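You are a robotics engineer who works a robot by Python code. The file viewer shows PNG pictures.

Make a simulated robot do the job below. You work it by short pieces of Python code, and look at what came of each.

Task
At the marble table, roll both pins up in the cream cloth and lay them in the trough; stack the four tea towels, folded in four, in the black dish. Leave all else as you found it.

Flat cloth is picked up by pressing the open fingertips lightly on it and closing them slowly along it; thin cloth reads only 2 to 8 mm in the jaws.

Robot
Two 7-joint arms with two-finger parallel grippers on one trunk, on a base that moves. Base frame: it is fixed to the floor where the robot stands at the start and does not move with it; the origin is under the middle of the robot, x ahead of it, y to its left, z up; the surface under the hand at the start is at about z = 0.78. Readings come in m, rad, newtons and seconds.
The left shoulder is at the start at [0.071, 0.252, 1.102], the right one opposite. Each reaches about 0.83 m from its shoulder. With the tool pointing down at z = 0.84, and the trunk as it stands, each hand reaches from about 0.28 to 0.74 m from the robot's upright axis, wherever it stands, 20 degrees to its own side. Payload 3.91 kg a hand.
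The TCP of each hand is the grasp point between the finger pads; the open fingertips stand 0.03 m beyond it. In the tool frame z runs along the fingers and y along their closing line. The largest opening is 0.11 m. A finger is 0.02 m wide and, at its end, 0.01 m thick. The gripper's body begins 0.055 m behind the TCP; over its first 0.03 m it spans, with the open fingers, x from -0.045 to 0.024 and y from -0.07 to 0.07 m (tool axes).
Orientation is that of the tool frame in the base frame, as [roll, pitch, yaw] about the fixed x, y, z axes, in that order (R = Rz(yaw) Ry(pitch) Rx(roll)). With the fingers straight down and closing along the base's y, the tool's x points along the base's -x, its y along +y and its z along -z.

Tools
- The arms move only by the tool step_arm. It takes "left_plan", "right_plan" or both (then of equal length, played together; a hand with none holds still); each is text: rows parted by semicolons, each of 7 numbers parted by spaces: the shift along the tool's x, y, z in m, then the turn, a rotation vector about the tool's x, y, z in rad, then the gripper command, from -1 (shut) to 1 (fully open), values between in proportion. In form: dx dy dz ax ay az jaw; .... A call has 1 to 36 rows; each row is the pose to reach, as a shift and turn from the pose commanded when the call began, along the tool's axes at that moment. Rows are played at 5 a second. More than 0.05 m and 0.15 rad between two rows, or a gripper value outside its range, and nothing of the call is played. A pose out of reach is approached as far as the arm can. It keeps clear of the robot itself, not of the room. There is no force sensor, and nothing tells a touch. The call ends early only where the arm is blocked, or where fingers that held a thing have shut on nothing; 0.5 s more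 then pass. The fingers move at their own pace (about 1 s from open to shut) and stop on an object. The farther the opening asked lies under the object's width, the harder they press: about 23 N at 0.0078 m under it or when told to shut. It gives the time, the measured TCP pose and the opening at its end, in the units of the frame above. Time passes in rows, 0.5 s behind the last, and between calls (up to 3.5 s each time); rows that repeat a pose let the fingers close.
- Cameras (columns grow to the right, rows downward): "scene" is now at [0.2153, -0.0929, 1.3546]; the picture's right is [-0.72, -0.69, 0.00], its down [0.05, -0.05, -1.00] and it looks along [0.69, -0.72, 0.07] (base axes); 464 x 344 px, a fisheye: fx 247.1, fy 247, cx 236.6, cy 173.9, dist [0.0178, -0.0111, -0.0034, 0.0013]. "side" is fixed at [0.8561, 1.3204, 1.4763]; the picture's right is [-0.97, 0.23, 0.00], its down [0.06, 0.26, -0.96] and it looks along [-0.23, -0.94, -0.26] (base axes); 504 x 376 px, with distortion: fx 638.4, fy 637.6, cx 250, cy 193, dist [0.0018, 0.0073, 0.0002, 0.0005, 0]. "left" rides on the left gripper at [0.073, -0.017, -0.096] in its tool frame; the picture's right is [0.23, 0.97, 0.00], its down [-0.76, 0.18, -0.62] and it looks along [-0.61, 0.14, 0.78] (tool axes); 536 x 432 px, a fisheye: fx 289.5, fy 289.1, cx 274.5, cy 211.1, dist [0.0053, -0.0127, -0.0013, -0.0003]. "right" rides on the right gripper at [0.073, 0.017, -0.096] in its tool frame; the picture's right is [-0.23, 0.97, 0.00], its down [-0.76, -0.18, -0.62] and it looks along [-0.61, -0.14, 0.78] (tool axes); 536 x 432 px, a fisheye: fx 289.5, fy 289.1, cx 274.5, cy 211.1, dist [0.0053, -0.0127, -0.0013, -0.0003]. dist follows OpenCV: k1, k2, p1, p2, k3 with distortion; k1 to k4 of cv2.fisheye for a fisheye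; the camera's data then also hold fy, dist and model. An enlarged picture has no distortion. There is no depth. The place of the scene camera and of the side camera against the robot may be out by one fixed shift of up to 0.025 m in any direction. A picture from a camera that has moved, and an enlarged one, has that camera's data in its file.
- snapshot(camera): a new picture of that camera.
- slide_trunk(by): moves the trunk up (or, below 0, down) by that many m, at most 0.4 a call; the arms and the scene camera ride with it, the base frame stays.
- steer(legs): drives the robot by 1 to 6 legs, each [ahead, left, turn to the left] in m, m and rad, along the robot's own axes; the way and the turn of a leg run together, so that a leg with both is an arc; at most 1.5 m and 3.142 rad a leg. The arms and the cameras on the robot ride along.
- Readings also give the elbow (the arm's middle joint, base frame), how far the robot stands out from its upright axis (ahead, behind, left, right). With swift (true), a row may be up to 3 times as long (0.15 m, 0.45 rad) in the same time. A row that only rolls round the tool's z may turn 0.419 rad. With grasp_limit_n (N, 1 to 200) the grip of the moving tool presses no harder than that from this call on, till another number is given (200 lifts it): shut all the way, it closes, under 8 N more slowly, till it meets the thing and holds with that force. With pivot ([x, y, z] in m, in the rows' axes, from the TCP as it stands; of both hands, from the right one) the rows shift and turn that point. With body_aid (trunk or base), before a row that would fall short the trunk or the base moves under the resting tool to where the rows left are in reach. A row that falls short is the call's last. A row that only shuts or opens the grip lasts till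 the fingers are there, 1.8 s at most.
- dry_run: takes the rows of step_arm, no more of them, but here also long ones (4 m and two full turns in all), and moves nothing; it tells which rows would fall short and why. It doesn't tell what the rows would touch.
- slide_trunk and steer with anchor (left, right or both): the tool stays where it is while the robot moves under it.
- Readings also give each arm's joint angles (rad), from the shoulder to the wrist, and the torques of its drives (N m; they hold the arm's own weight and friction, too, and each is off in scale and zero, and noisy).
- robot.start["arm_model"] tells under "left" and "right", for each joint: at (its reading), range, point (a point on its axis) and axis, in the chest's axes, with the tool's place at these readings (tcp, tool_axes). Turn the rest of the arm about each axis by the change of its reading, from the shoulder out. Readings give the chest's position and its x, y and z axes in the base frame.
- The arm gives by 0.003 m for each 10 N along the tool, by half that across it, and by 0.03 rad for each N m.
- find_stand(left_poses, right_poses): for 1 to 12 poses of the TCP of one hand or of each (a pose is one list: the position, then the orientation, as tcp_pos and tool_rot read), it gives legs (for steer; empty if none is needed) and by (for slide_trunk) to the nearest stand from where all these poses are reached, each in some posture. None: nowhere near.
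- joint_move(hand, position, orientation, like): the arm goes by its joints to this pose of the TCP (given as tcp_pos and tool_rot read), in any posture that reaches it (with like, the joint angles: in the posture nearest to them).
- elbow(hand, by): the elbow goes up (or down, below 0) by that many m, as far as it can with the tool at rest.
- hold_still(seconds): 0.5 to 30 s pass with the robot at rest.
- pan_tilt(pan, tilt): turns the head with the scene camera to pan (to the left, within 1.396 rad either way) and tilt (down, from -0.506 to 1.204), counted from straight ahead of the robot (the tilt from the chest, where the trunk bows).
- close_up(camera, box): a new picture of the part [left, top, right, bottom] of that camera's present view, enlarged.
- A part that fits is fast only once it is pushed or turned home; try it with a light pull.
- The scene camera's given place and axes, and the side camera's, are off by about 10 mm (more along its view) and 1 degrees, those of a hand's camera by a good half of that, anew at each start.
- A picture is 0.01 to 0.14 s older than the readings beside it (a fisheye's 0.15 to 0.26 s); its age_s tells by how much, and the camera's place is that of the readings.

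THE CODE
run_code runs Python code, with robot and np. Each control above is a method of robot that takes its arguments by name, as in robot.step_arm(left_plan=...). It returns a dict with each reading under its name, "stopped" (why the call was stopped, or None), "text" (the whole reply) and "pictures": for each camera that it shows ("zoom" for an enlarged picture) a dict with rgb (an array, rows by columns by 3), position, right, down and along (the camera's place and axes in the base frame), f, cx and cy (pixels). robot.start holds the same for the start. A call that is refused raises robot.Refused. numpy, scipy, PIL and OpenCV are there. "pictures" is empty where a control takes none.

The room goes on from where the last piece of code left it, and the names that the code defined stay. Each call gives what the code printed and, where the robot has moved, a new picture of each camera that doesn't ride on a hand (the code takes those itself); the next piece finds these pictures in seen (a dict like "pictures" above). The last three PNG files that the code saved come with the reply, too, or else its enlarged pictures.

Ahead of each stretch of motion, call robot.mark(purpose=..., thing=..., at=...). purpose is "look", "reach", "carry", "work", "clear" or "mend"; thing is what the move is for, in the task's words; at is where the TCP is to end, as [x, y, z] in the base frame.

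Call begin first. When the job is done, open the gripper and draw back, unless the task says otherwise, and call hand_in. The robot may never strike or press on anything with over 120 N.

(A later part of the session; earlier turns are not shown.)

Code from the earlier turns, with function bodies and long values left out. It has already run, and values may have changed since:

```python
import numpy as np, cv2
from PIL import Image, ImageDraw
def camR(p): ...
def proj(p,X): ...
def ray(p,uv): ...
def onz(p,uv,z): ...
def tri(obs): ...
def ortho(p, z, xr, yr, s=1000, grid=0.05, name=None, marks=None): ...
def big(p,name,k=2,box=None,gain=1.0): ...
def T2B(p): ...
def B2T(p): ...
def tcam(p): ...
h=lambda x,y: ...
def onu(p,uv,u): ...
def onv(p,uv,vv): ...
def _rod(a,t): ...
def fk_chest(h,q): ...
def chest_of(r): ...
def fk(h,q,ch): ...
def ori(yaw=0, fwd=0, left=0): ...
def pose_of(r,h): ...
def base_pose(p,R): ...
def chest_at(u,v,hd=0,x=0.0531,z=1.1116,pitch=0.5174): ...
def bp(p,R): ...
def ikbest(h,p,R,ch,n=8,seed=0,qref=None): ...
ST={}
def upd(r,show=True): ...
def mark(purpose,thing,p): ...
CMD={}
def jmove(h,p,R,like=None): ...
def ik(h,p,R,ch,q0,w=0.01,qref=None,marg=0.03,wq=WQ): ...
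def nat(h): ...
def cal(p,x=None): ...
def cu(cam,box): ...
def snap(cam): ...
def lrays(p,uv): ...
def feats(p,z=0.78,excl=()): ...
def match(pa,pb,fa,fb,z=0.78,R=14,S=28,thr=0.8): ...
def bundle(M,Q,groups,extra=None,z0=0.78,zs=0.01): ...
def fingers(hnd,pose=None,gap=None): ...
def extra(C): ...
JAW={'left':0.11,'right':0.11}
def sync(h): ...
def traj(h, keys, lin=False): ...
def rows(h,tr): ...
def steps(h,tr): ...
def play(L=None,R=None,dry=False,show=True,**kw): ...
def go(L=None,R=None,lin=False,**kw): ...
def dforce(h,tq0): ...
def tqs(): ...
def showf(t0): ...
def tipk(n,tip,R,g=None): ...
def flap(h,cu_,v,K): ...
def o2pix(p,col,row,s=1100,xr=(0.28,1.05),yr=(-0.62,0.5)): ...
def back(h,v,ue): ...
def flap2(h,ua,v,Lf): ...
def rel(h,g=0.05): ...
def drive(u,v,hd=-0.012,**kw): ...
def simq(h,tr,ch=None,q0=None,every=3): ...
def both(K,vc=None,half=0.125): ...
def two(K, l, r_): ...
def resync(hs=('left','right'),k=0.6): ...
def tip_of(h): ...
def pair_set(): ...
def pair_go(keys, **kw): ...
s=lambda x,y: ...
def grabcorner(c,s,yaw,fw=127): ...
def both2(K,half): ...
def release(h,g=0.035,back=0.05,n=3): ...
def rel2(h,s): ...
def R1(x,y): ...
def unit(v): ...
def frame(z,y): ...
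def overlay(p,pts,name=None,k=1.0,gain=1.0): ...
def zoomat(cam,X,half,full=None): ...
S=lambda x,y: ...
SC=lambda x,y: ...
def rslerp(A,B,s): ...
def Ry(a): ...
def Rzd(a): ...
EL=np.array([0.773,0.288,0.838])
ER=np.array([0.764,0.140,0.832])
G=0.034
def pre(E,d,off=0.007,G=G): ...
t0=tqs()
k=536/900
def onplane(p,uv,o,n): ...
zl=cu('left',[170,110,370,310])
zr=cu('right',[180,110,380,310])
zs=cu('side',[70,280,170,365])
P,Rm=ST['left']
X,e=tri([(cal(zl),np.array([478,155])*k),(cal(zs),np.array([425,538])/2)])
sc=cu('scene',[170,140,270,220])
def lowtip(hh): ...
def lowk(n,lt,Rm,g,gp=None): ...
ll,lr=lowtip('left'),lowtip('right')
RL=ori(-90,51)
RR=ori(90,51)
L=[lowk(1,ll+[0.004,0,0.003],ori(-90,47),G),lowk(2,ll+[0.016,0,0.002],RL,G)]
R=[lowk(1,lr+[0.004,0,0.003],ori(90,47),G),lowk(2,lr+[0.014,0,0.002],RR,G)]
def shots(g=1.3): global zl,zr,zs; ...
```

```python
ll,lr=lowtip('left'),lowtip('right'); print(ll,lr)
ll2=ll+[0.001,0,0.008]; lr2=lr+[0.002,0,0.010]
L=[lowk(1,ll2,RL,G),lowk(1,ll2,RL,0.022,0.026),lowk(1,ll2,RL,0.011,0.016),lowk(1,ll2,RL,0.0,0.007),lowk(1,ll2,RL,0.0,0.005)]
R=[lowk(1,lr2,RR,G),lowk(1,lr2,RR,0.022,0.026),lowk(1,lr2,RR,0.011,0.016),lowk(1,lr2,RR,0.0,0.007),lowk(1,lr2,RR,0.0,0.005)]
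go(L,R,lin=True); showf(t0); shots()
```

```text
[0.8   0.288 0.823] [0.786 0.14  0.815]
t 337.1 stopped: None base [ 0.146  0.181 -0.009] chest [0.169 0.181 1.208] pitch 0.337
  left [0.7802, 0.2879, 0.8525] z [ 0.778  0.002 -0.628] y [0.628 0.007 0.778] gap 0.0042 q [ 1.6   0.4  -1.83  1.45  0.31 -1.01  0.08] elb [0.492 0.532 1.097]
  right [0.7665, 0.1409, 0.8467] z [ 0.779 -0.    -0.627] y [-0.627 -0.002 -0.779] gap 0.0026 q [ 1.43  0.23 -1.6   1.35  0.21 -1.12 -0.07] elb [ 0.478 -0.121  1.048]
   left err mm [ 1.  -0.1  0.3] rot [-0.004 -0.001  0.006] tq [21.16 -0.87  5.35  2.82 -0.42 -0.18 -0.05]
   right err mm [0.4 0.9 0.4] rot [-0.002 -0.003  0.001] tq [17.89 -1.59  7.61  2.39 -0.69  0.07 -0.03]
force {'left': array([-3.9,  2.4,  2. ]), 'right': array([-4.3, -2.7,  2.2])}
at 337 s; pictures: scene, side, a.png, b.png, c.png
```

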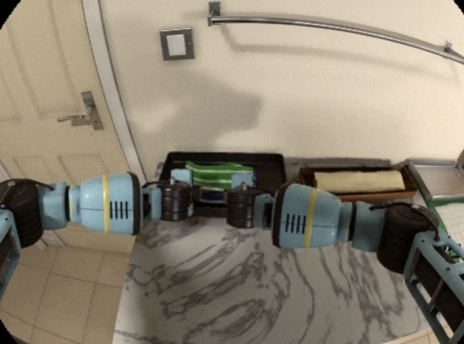

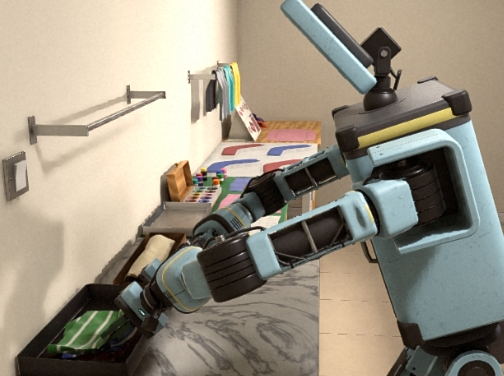

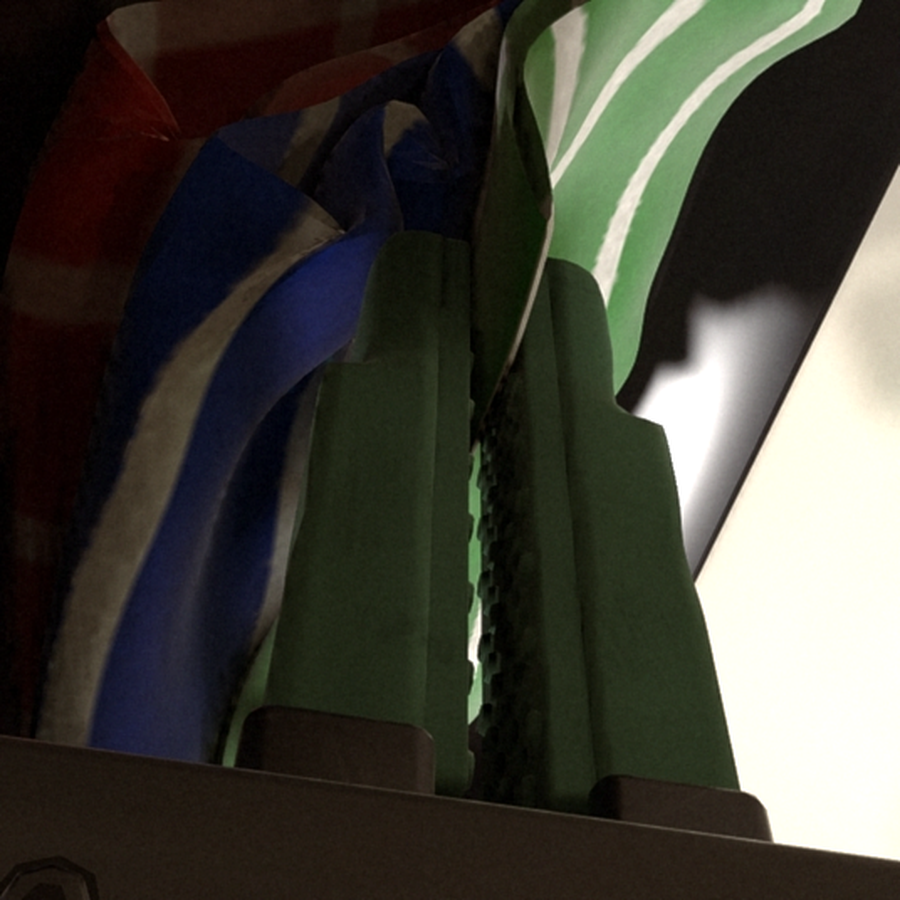

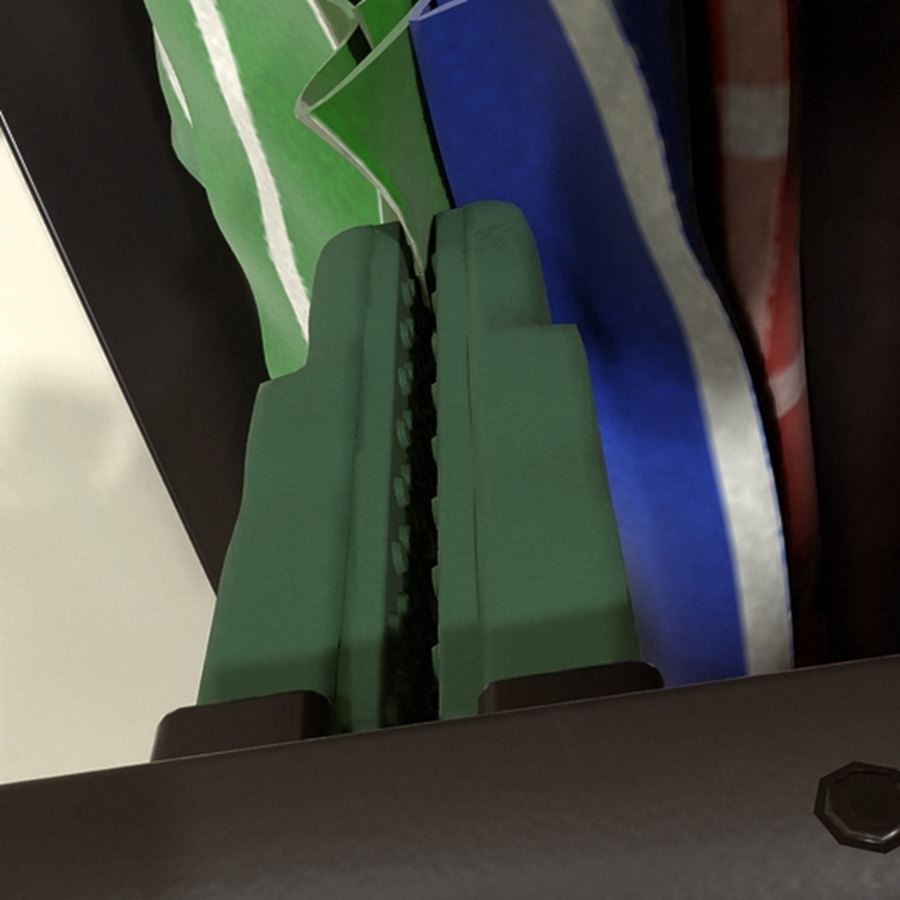

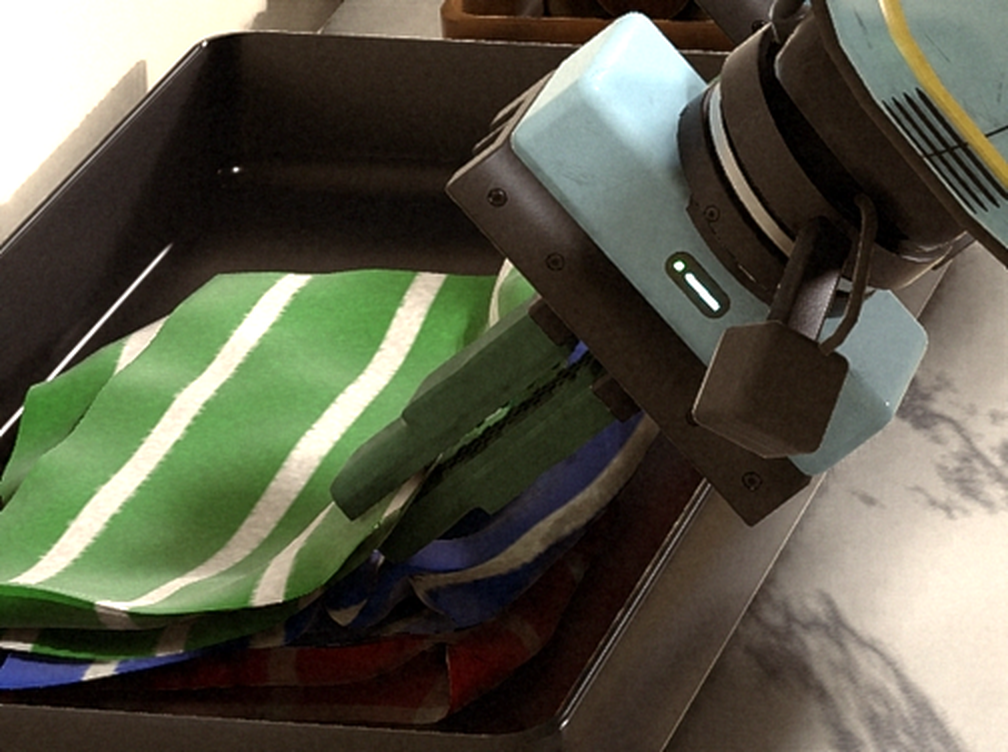

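```python
tl,tr_=tip_of('left'),tip_of('right'); print(tl,tr_)
RL=ori(-90,60); RR=ori(90,60)
L=[tipk(3,tl+[-0.014,0,0.026],RL,0)]
R=[tipk(3,tr_+[-0.006,0,0.028],RR,0)]
go(L,R,lin=True); shots()
```

```text
[0.802 0.288 0.833] [0.789 0.14  0.827]
t 338.3 stopped: None base [ 0.146  0.181 -0.009] chest [0.169 0.181 1.208] pitch 0.337
  left [0.7633, 0.2875, 0.8747] z [ 0.864  0.003 -0.503] y [0.503 0.002 0.864] gap 0.0042 q [ 1.58  0.45 -1.83  1.59  0.09 -1.13  0.2 ] elb [0.485 0.546 1.093]
  right [0.7571, 0.1413, 0.87] z [ 0.867  0.002 -0.499] y [-0.499  0.001 -0.867] gap 0.0026 q [ 1.41  0.26 -1.62  1.46  0.01 -1.18  0.03] elb [ 0.473 -0.133  1.044]
   left err mm [ 0.8 -0.5  0.4] rot [-0.     0.004  0.004] tq [20.21 -0.69  5.22  3.1  -0.58 -0.25 -0.02]
   right err mm [-0.4  1.3 -0.4] rot [ 0.002 -0.001  0.001] tq [17.18 -1.88  7.83  2.46 -0.8   0.   -0.05]
at 338 s; pictures: scene, side, a.png, b.png, c.png
```

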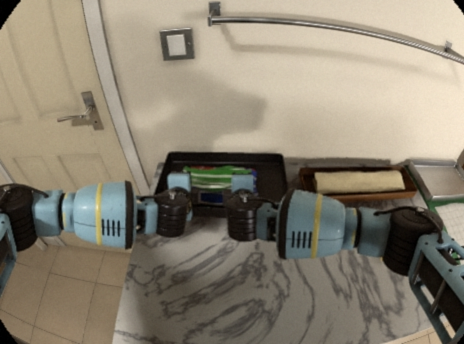

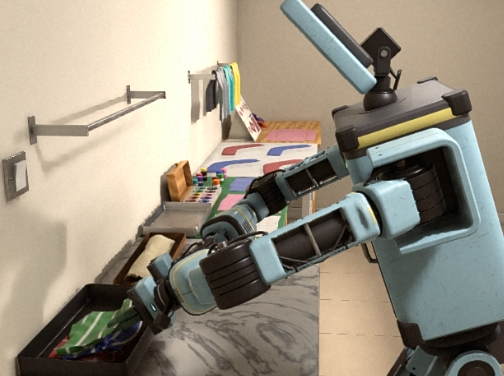

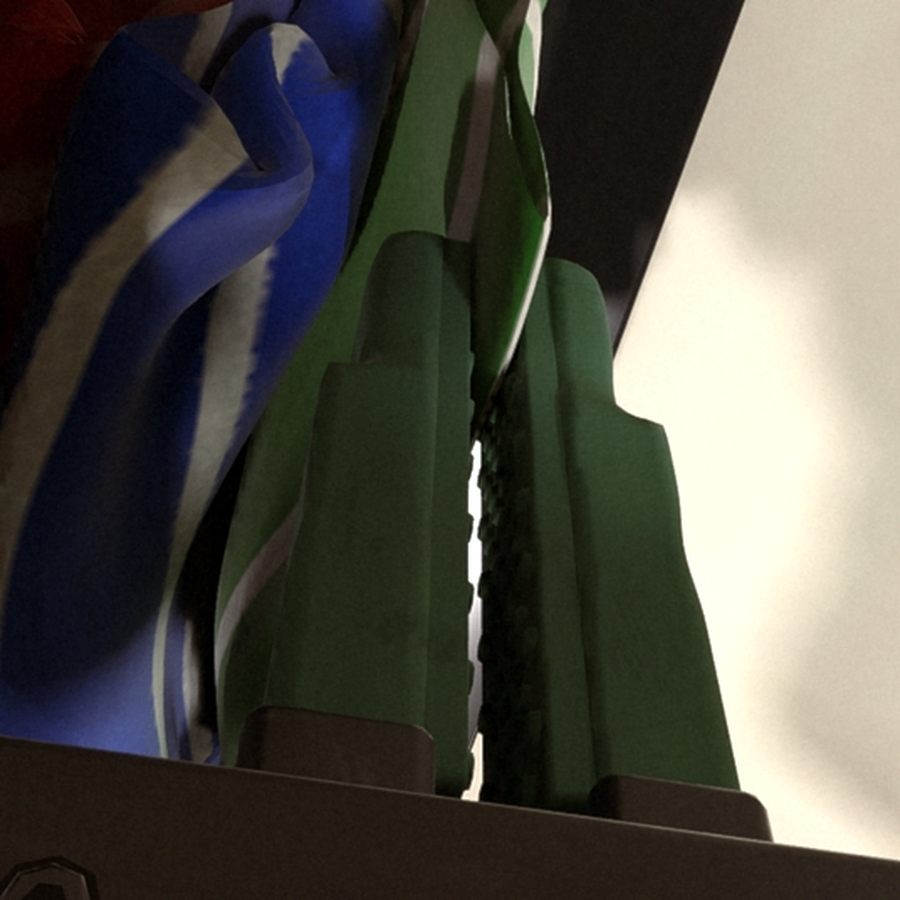

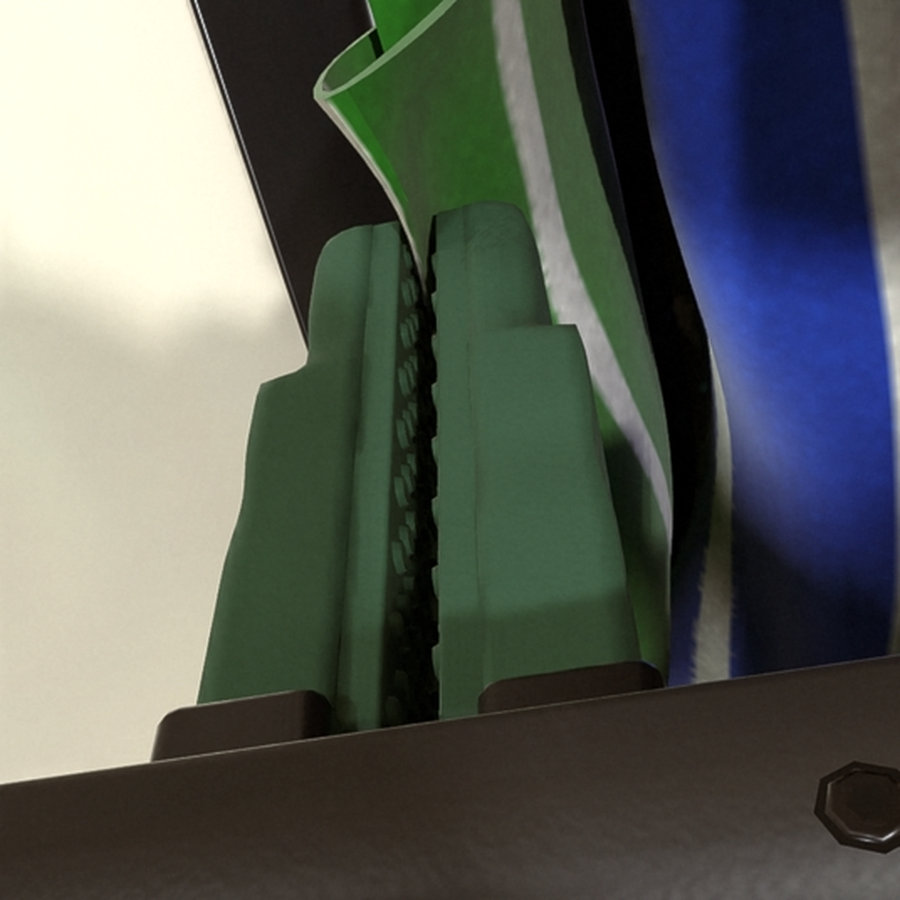

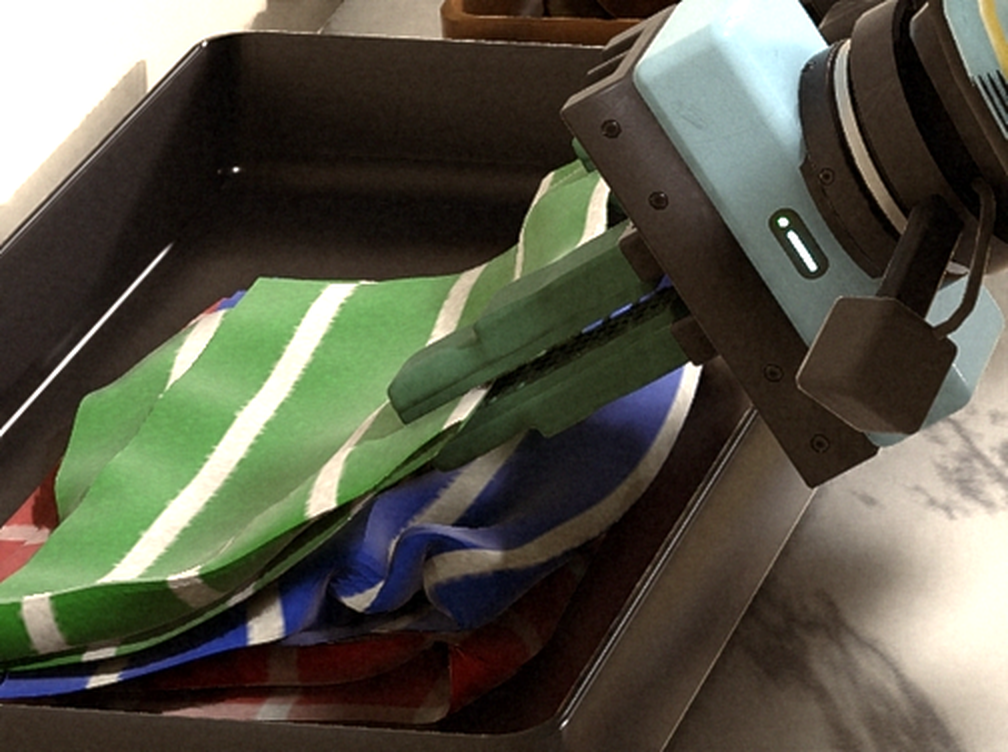

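```python
pr=cu('right',[200,0,400,200]); Image.fromarray(np.clip(pr['rgb']*1.3,0,255).astype(np.uint8)).resize((900,900),Image.LANCZOS).save('a.png')
sc=cu('scene',[170,140,270,220]); big(sc,'b.png',2)
pl=cu('left',[150,0,370,220]); Image.fromarray(np.clip(pl['rgb']*1.3,0,255).astype(np.uint8)).resize((900,900),Image.LANCZOS).save('c.png')
```

```text
at 338 s; pictures: a.png, b.png, c.png
```

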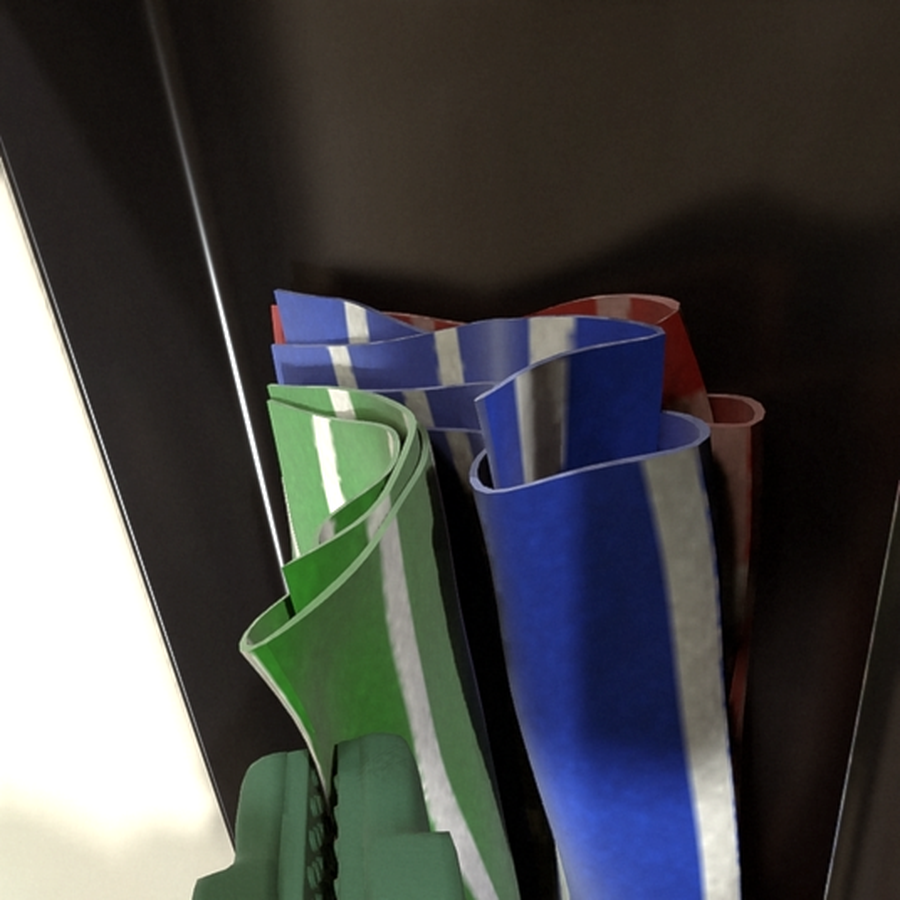

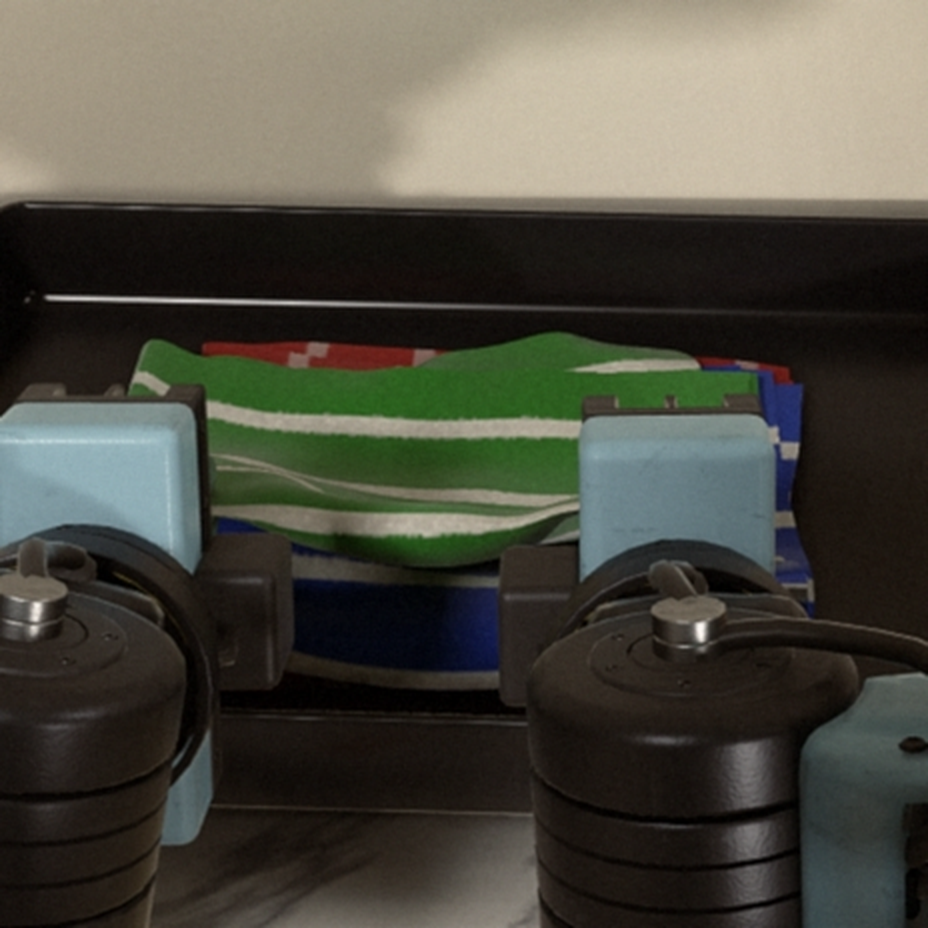

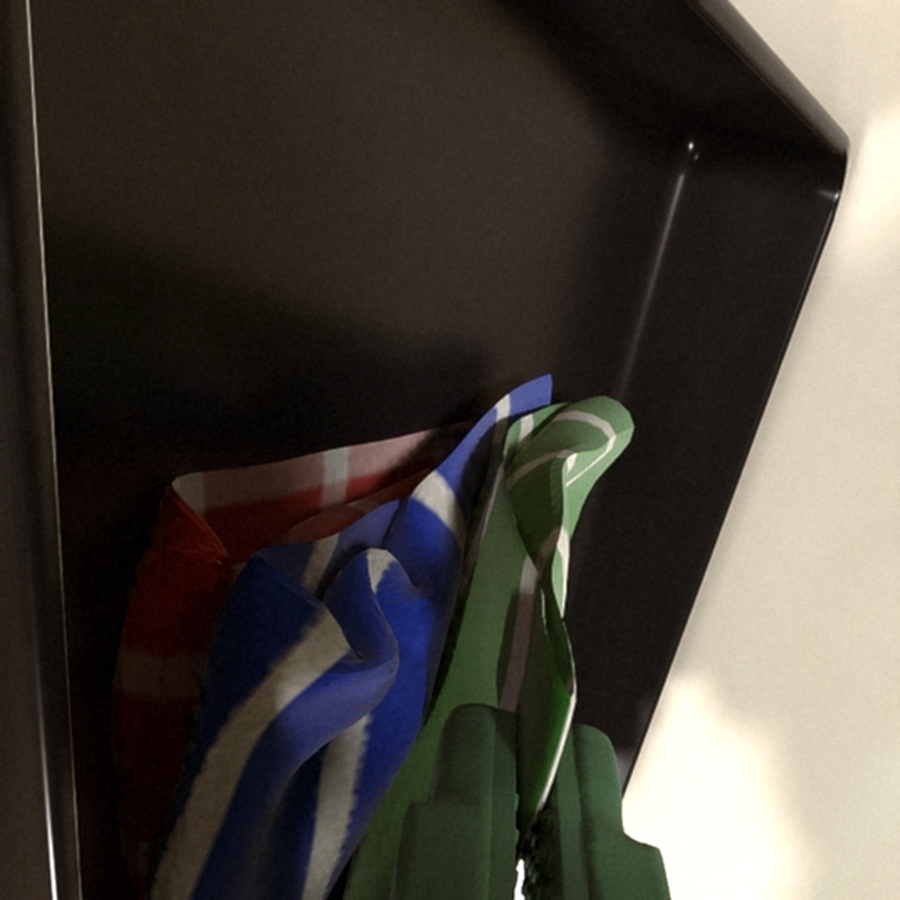

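```python
P,Rm=ST['right']
for a in [(243,648),(300,615),(370,540),(415,470),(425,430),(285,568),(480,487),(600,466),(705,432),(478,398),(660,332)]:
    X=onplane(pr,np.array(a)*k,np.array([0,0.113,0]),np.array([0,1.,0])); print('R',a,X,Rm.T@(X-P))
print(tip_of('right'))
```

```text
R (243, 648) [0.781 0.113 0.863] [ 0.028 -0.006  0.024]
R (300, 615) [0.783 0.113 0.853] [0.028 0.001 0.031]
R (370, 540) [0.8   0.113 0.832] [0.028 0.012 0.056]
R (415, 470) [0.825 0.113 0.807] [0.028 0.021 0.09 ]
R (425, 430) [0.848 0.113 0.789] [0.029 0.025 0.119]
R (285, 568) [0.803 0.113 0.845] [ 0.028 -0.002  0.052]
R (480, 487) [0.802 0.113 0.809] [0.028 0.03  0.07 ]
R (600, 466) [0.789 0.113 0.795] [0.028 0.048 0.065]
R (705, 432) [0.785 0.113 0.778] [0.028 0.066 0.07 ]
R (478, 398) [0.856 0.113 0.769] [0.029 0.038 0.136]
R (660, 332) [0.851 0.113 0.722] [0.029 0.081 0.155]
[0.783 0.14  0.855]
at 338 s; pictures: none, as the robot has not moved
```

```python
lr=lowtip('right')
RR=ori(90,48)
R=[lowk(1,lr+[0,0,-0.001],ori(90,58),0.014,0.008),lowk(1,lr+[-0.002,0.002,-0.006],ori(90,53),0.028,0.02),lowk(1,lr+[-0.003,0.005,-0.014],RR,0.034,0.034)]
go(None,R,lin=True); shots()
sc=cu('scene',[170,140,270,220]); big(sc,'a.png',2)
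```

```text
t 339.3 stopped: None base [ 0.146  0.181 -0.009] chest [0.169 0.181 1.208] pitch 0.338
  left [0.7633, 0.2874, 0.8746] z [ 0.863  0.003 -0.505] y [0.505 0.002 0.863] gap 0.0042 q [ 1.58  0.45 -1.83  1.59  0.1  -1.13  0.2 ] elb [0.486 0.547 1.092]
  right [0.7703, 0.1463, 0.8748] z [ 0.742  0.004 -0.671] y [-0.671  0.002 -0.742] gap 0.0343 q [ 1.49  0.23 -1.57  1.38  0.34 -1.16 -0.14] elb [ 0.486 -0.12   1.066]
   right err mm [0.7 1.3 0.7] rot [0.004 0.002 0.001] tq [18.25 -1.4   7.91  2.48 -0.62  0.07 -0.05]
at 339 s; pictures: scene, side, b.png, c.png, a.png
```

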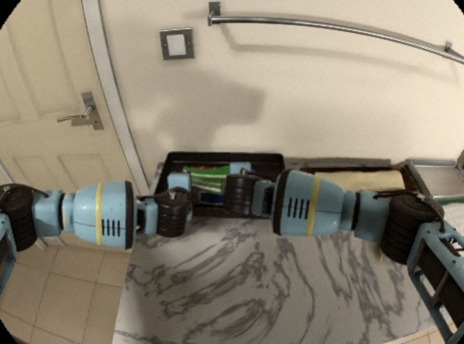

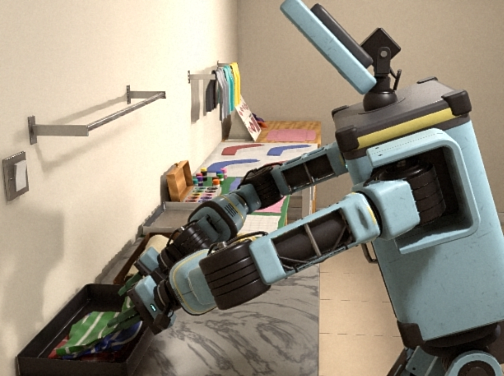

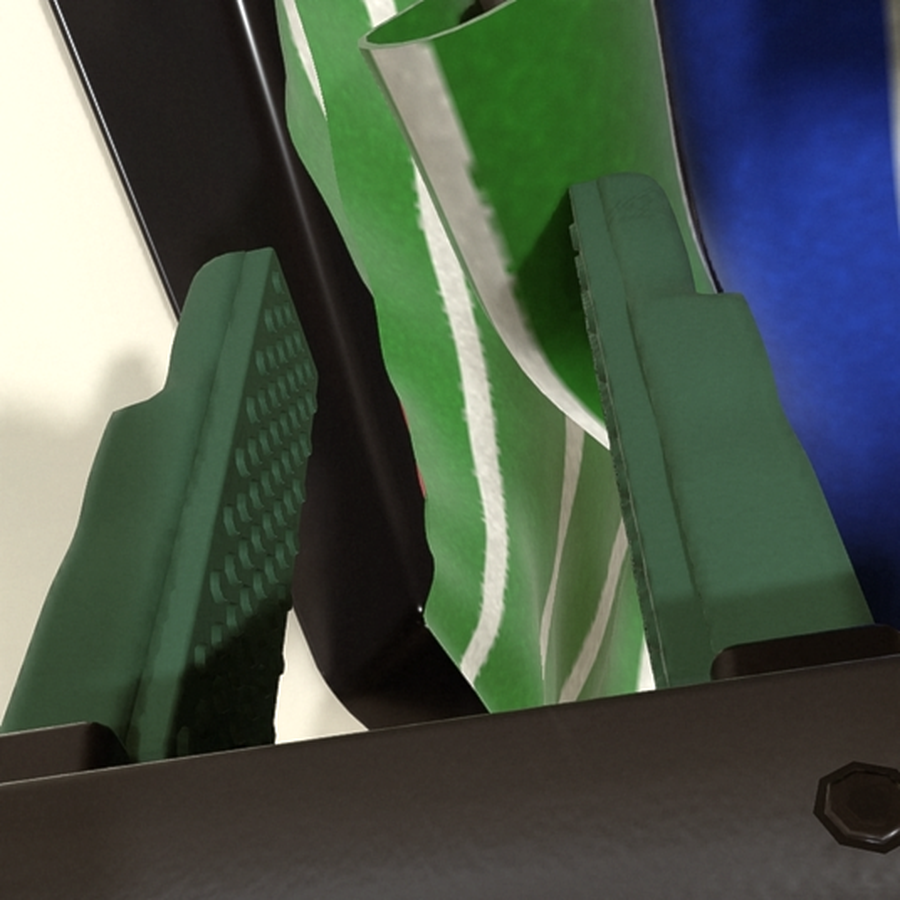

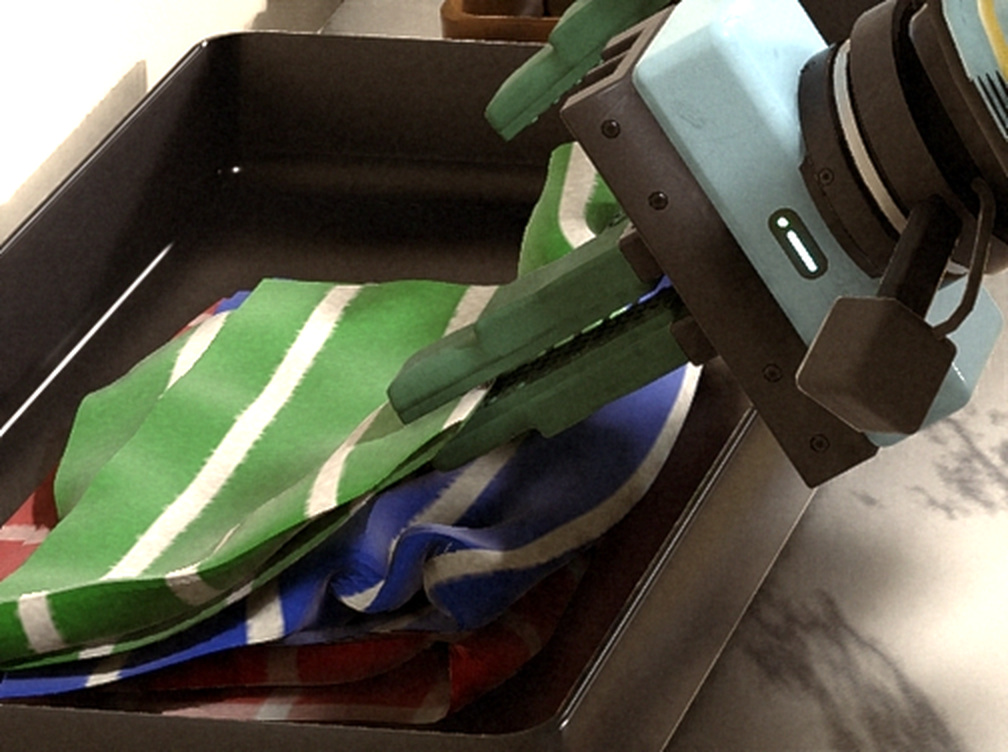

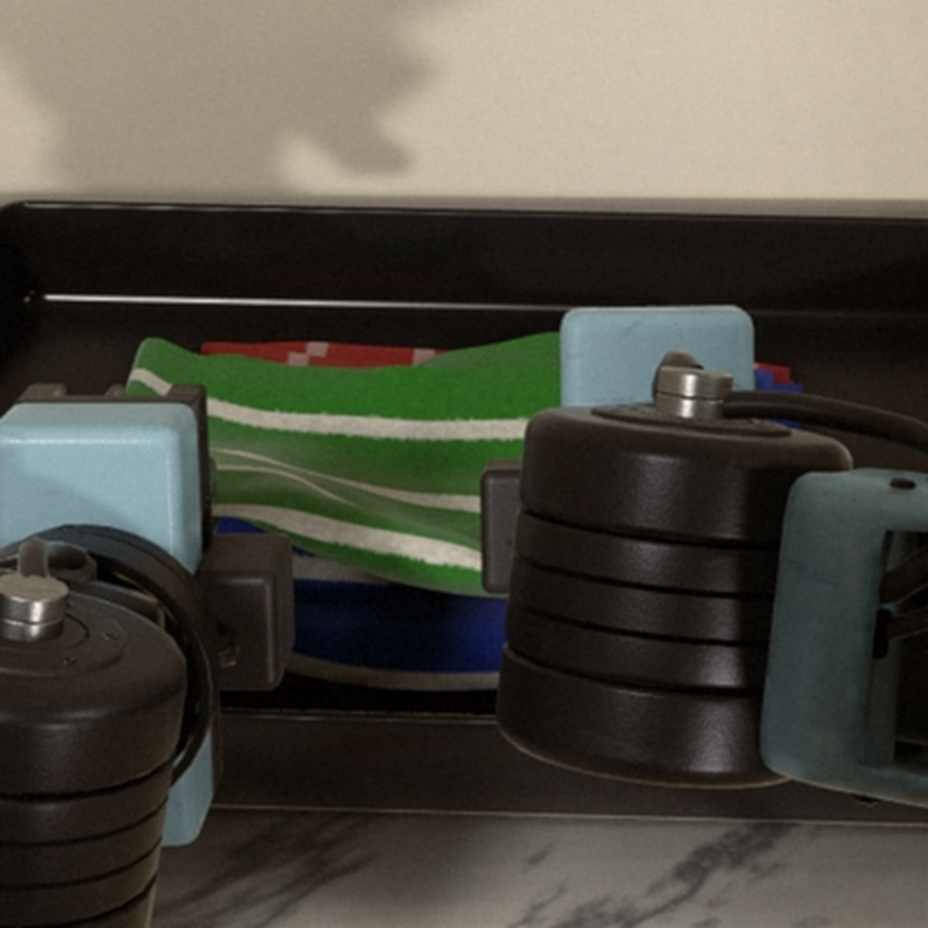

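```python
pr2=cu('right',[200,0,400,200]); Image.fromarray(np.clip(pr2['rgb']*1.3,0,255).astype(np.uint8)).resize((900,900),Image.LANCZOS).save('a.png')
P,Rm=ST['right']
for a in [(362,42),(450,240),(500,330),(540,378),(580,418),(607,445)]:
    for v in (0.115,0.136,0.146,0.156):
        X=onplane(zr,np.array(a)*k,np.array([0,v,0]),np.array([0,1.,0])); print('R',a,v,X,Rm.T@(X-P))
print(tri([(cal(zr),np.array([362,42])*k),(cal(zs),np.array([565,143])/2)]))
print(lowtip('right'))
```

```text
R (362, 42) 0.115 [0.791 0.115 0.857] [ 0.031 -0.     0.027]
R (362, 42) 0.136 [0.842 0.136 0.821] [ 0.011 -0.009  0.089]
R (362, 42) 0.146 [0.867 0.146 0.804] [ 0.001 -0.013  0.119]
R (362, 42) 0.156 [0.892 0.156 0.787] [-0.009 -0.016  0.149]
R (450, 240) 0.115 [0.751 0.115 0.881] [ 0.031  0.008 -0.019]
R (450, 240) 0.136 [0.783 0.136 0.858] [0.01  0.004 0.021]
R (450, 240) 0.146 [0.798 0.146 0.847] [0.    0.002 0.039]
R (450, 240) 0.156 [0.813 0.156 0.836] [-0.009  0.001  0.058]
R (500, 330) 0.115 [0.739 0.115 0.888] [ 0.031  0.011 -0.032]
R (500, 330) 0.136 [0.765 0.136 0.868] [0.01  0.009 0.001]
R (500, 330) 0.146 [0.777 0.146 0.858] [0.    0.008 0.016]
R (500, 330) 0.156 [0.789 0.156 0.849] [-0.01   0.007  0.032]
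R (540, 378) 0.115 [0.733 0.115 0.89 ] [ 0.031  0.013 -0.038]
R (540, 378) 0.136 [0.756 0.136 0.871] [ 0.01   0.012 -0.008]
R (540, 378) 0.146 [0.767 0.146 0.862] [0.    0.011 0.006]
R (540, 378) 0.156 [0.778 0.156 0.854] [-0.01   0.011  0.02 ]
R (580, 418) 0.115 [0.729 0.115 0.892] [ 0.031  0.015 -0.042]
R (580, 418) 0.136 [0.749 0.136 0.874] [ 0.01   0.015 -0.015]
R (580, 418) 0.146 [0.759 0.146 0.865] [ 0.     0.015 -0.002]
R (580, 418) 0.156 [0.769 0.156 0.857] [-0.01   0.015  0.011]
R (607, 445) 0.115 [0.726 0.115 0.893] [ 0.031  0.016 -0.045]
R (607, 445) 0.136 [0.745 0.136 0.875] [ 0.01   0.017 -0.019]
R (607, 445) 0.146 [0.754 0.146 0.867] [ 0.     0.017 -0.007]
R (607, 445) 0.156 [0.763 0.156 0.859] [-0.01   0.017  0.005]
(array([0.803, 0.12 , 0.849]), [0.0008, 0.0008])
[0.78  0.145 0.841]
at 339 s; pictures: a.png
```

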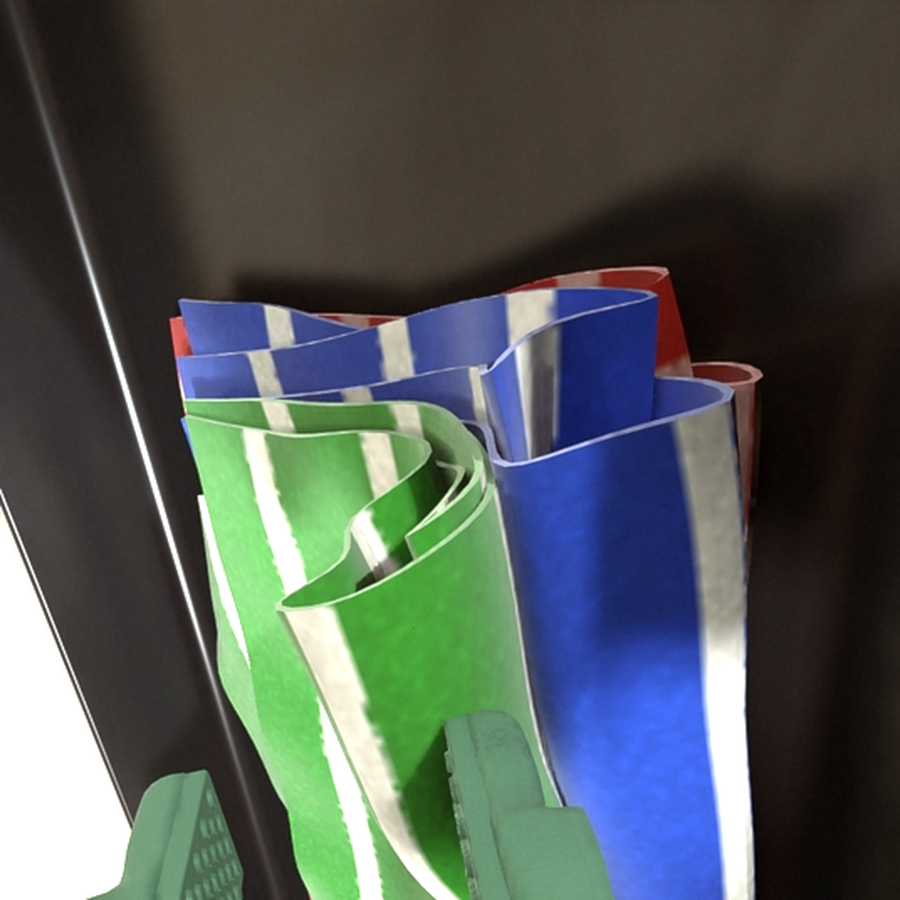

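```python
for a,b in [((705,432),(730,392)),((480,487),(505,463)),((640,462),(673,417)),((660,332),(655,294)),((765,412),(762,373)),((270,398),(188,416))]:
    print(tri([(cal(pr),np.array(a)*k),(cal(pr2),np.array(b)*k)]))
print(tri([(cal(zs),np.array([700,368])/2),(cal(pr2),np.array([730,392])*k)]))
for a in [(505,463),(600,440),(410,540),(462,467),(480,500),(400,570)]:
    for v in (0.108,0.114,0.12): print(a,onplane(pr2,np.array(a)*k,np.array([0,v,0]),np.array([0,1.,0])))
pl=snap('left'); big(pl,'a.png',2,gain=1.4)
```

```text
(array([0.758, 0.104, 0.807]), [0.0012, 0.0012])
(array([0.777, 0.106, 0.827]), [0.0013, 0.0013])
(array([0.761, 0.105, 0.814]), [0.0008, 0.0008])
(array([0.774, 0.095, 0.798]), [0.0007, 0.0007])
(array([0.762, 0.106, 0.792]), [0.001, 0.001])
(array([0.877, 0.104, 0.807]), [0.0014, 0.0014])
(array([0.772, 0.112, 0.781]), [0.0011, 0.0011])
(505, 463) [0.779 0.108 0.825]
(505, 463) [0.794 0.114 0.807]
(505, 463) [0.81  0.12  0.789]
(600, 440) [0.77  0.108 0.816]
(600, 440) [0.785 0.114 0.796]
(600, 440) [0.799 0.12  0.777]
(410, 540) [0.772 0.108 0.85 ]
(410, 540) [0.786 0.114 0.836]
(410, 540) [0.801 0.12  0.823]
(462, 467) [0.785 0.108 0.826]
(462, 467) [0.801 0.114 0.809]
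(462, 467) [0.818 0.12  0.791]
(480, 500) [0.772 0.108 0.837]
(480, 500) [0.787 0.114 0.821]
(480, 500) [0.801 0.12  0.806]
(400, 570) [0.766 0.108 0.857]
(400, 570) [0.78  0.114 0.845]
(400, 570) [0.793 0.12  0.833]
at 339 s; pictures: a.png
```

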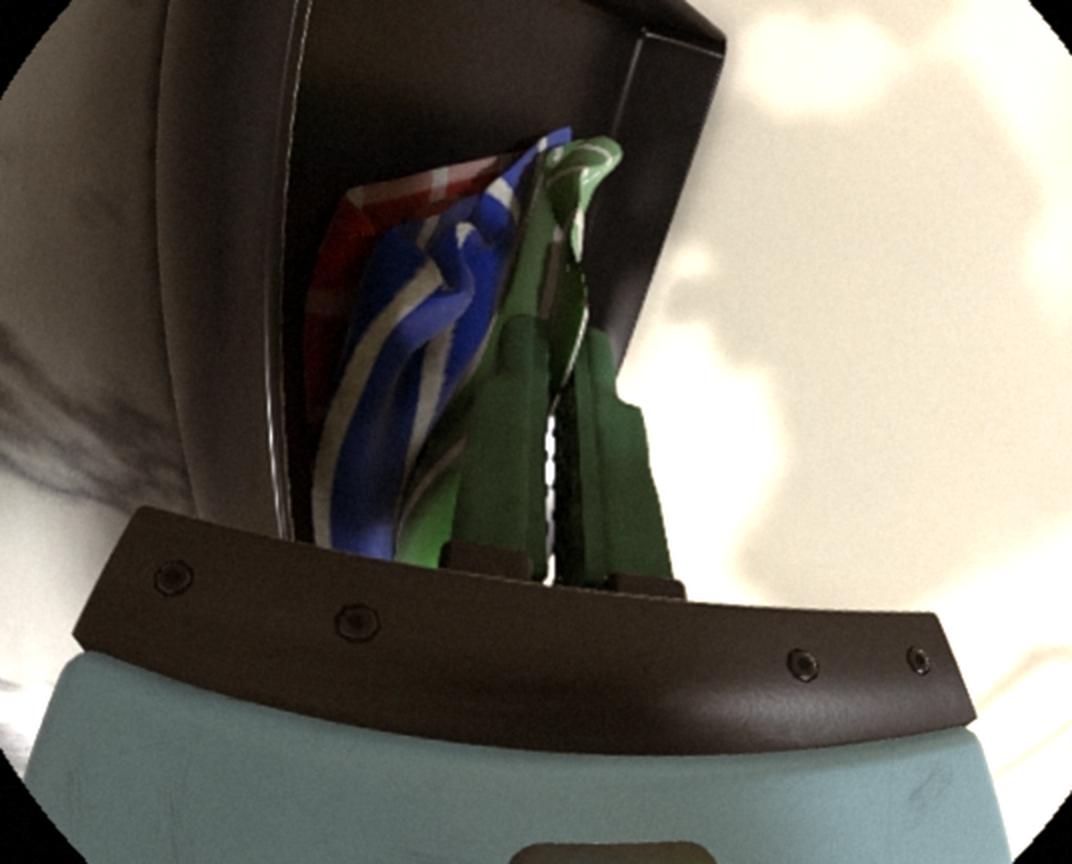

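```python
RR=ori(90,26)
R=[lowk(2,[0.772,0.148,0.837],ori(90,34),0.04),lowk(2,[0.772,0.150,0.826],RR,0.04)]
go(None,R); shots()
pr2=cu('right',[200,0,400,200]); Image.fromarray(np.clip(pr2['rgb']*1.3,0,255).astype(np.uint8)).resize((900,900),Image.LANCZOS).save('a.png')
```

```text
t 340.5 stopped: None base [ 0.146  0.181 -0.009] chest [0.169 0.181 1.208] pitch 0.338
  left [0.7632, 0.2873, 0.8745] z [ 0.863  0.003 -0.505] y [0.505 0.002 0.863] gap 0.0042 q [ 1.58  0.45 -1.83  1.59  0.1  -1.13  0.2 ] elb [0.486 0.547 1.092]
  right [0.7767, 0.1509, 0.8615] z [ 0.442  0.002 -0.897] y [-0.897 -0.003 -0.442] gap 0.0403 q [ 1.53  0.11 -1.47  1.08  0.82 -1.2  -0.51] elb [ 0.496 -0.083  1.081]
   right err mm [-0.1  0.9 -0.2] rot [ 0.    -0.004  0.003] tq [19.69 -1.18  6.92  2.54 -0.46  0.16  0.04]
at 341 s; pictures: scene, side, b.png, c.png, a.png
```

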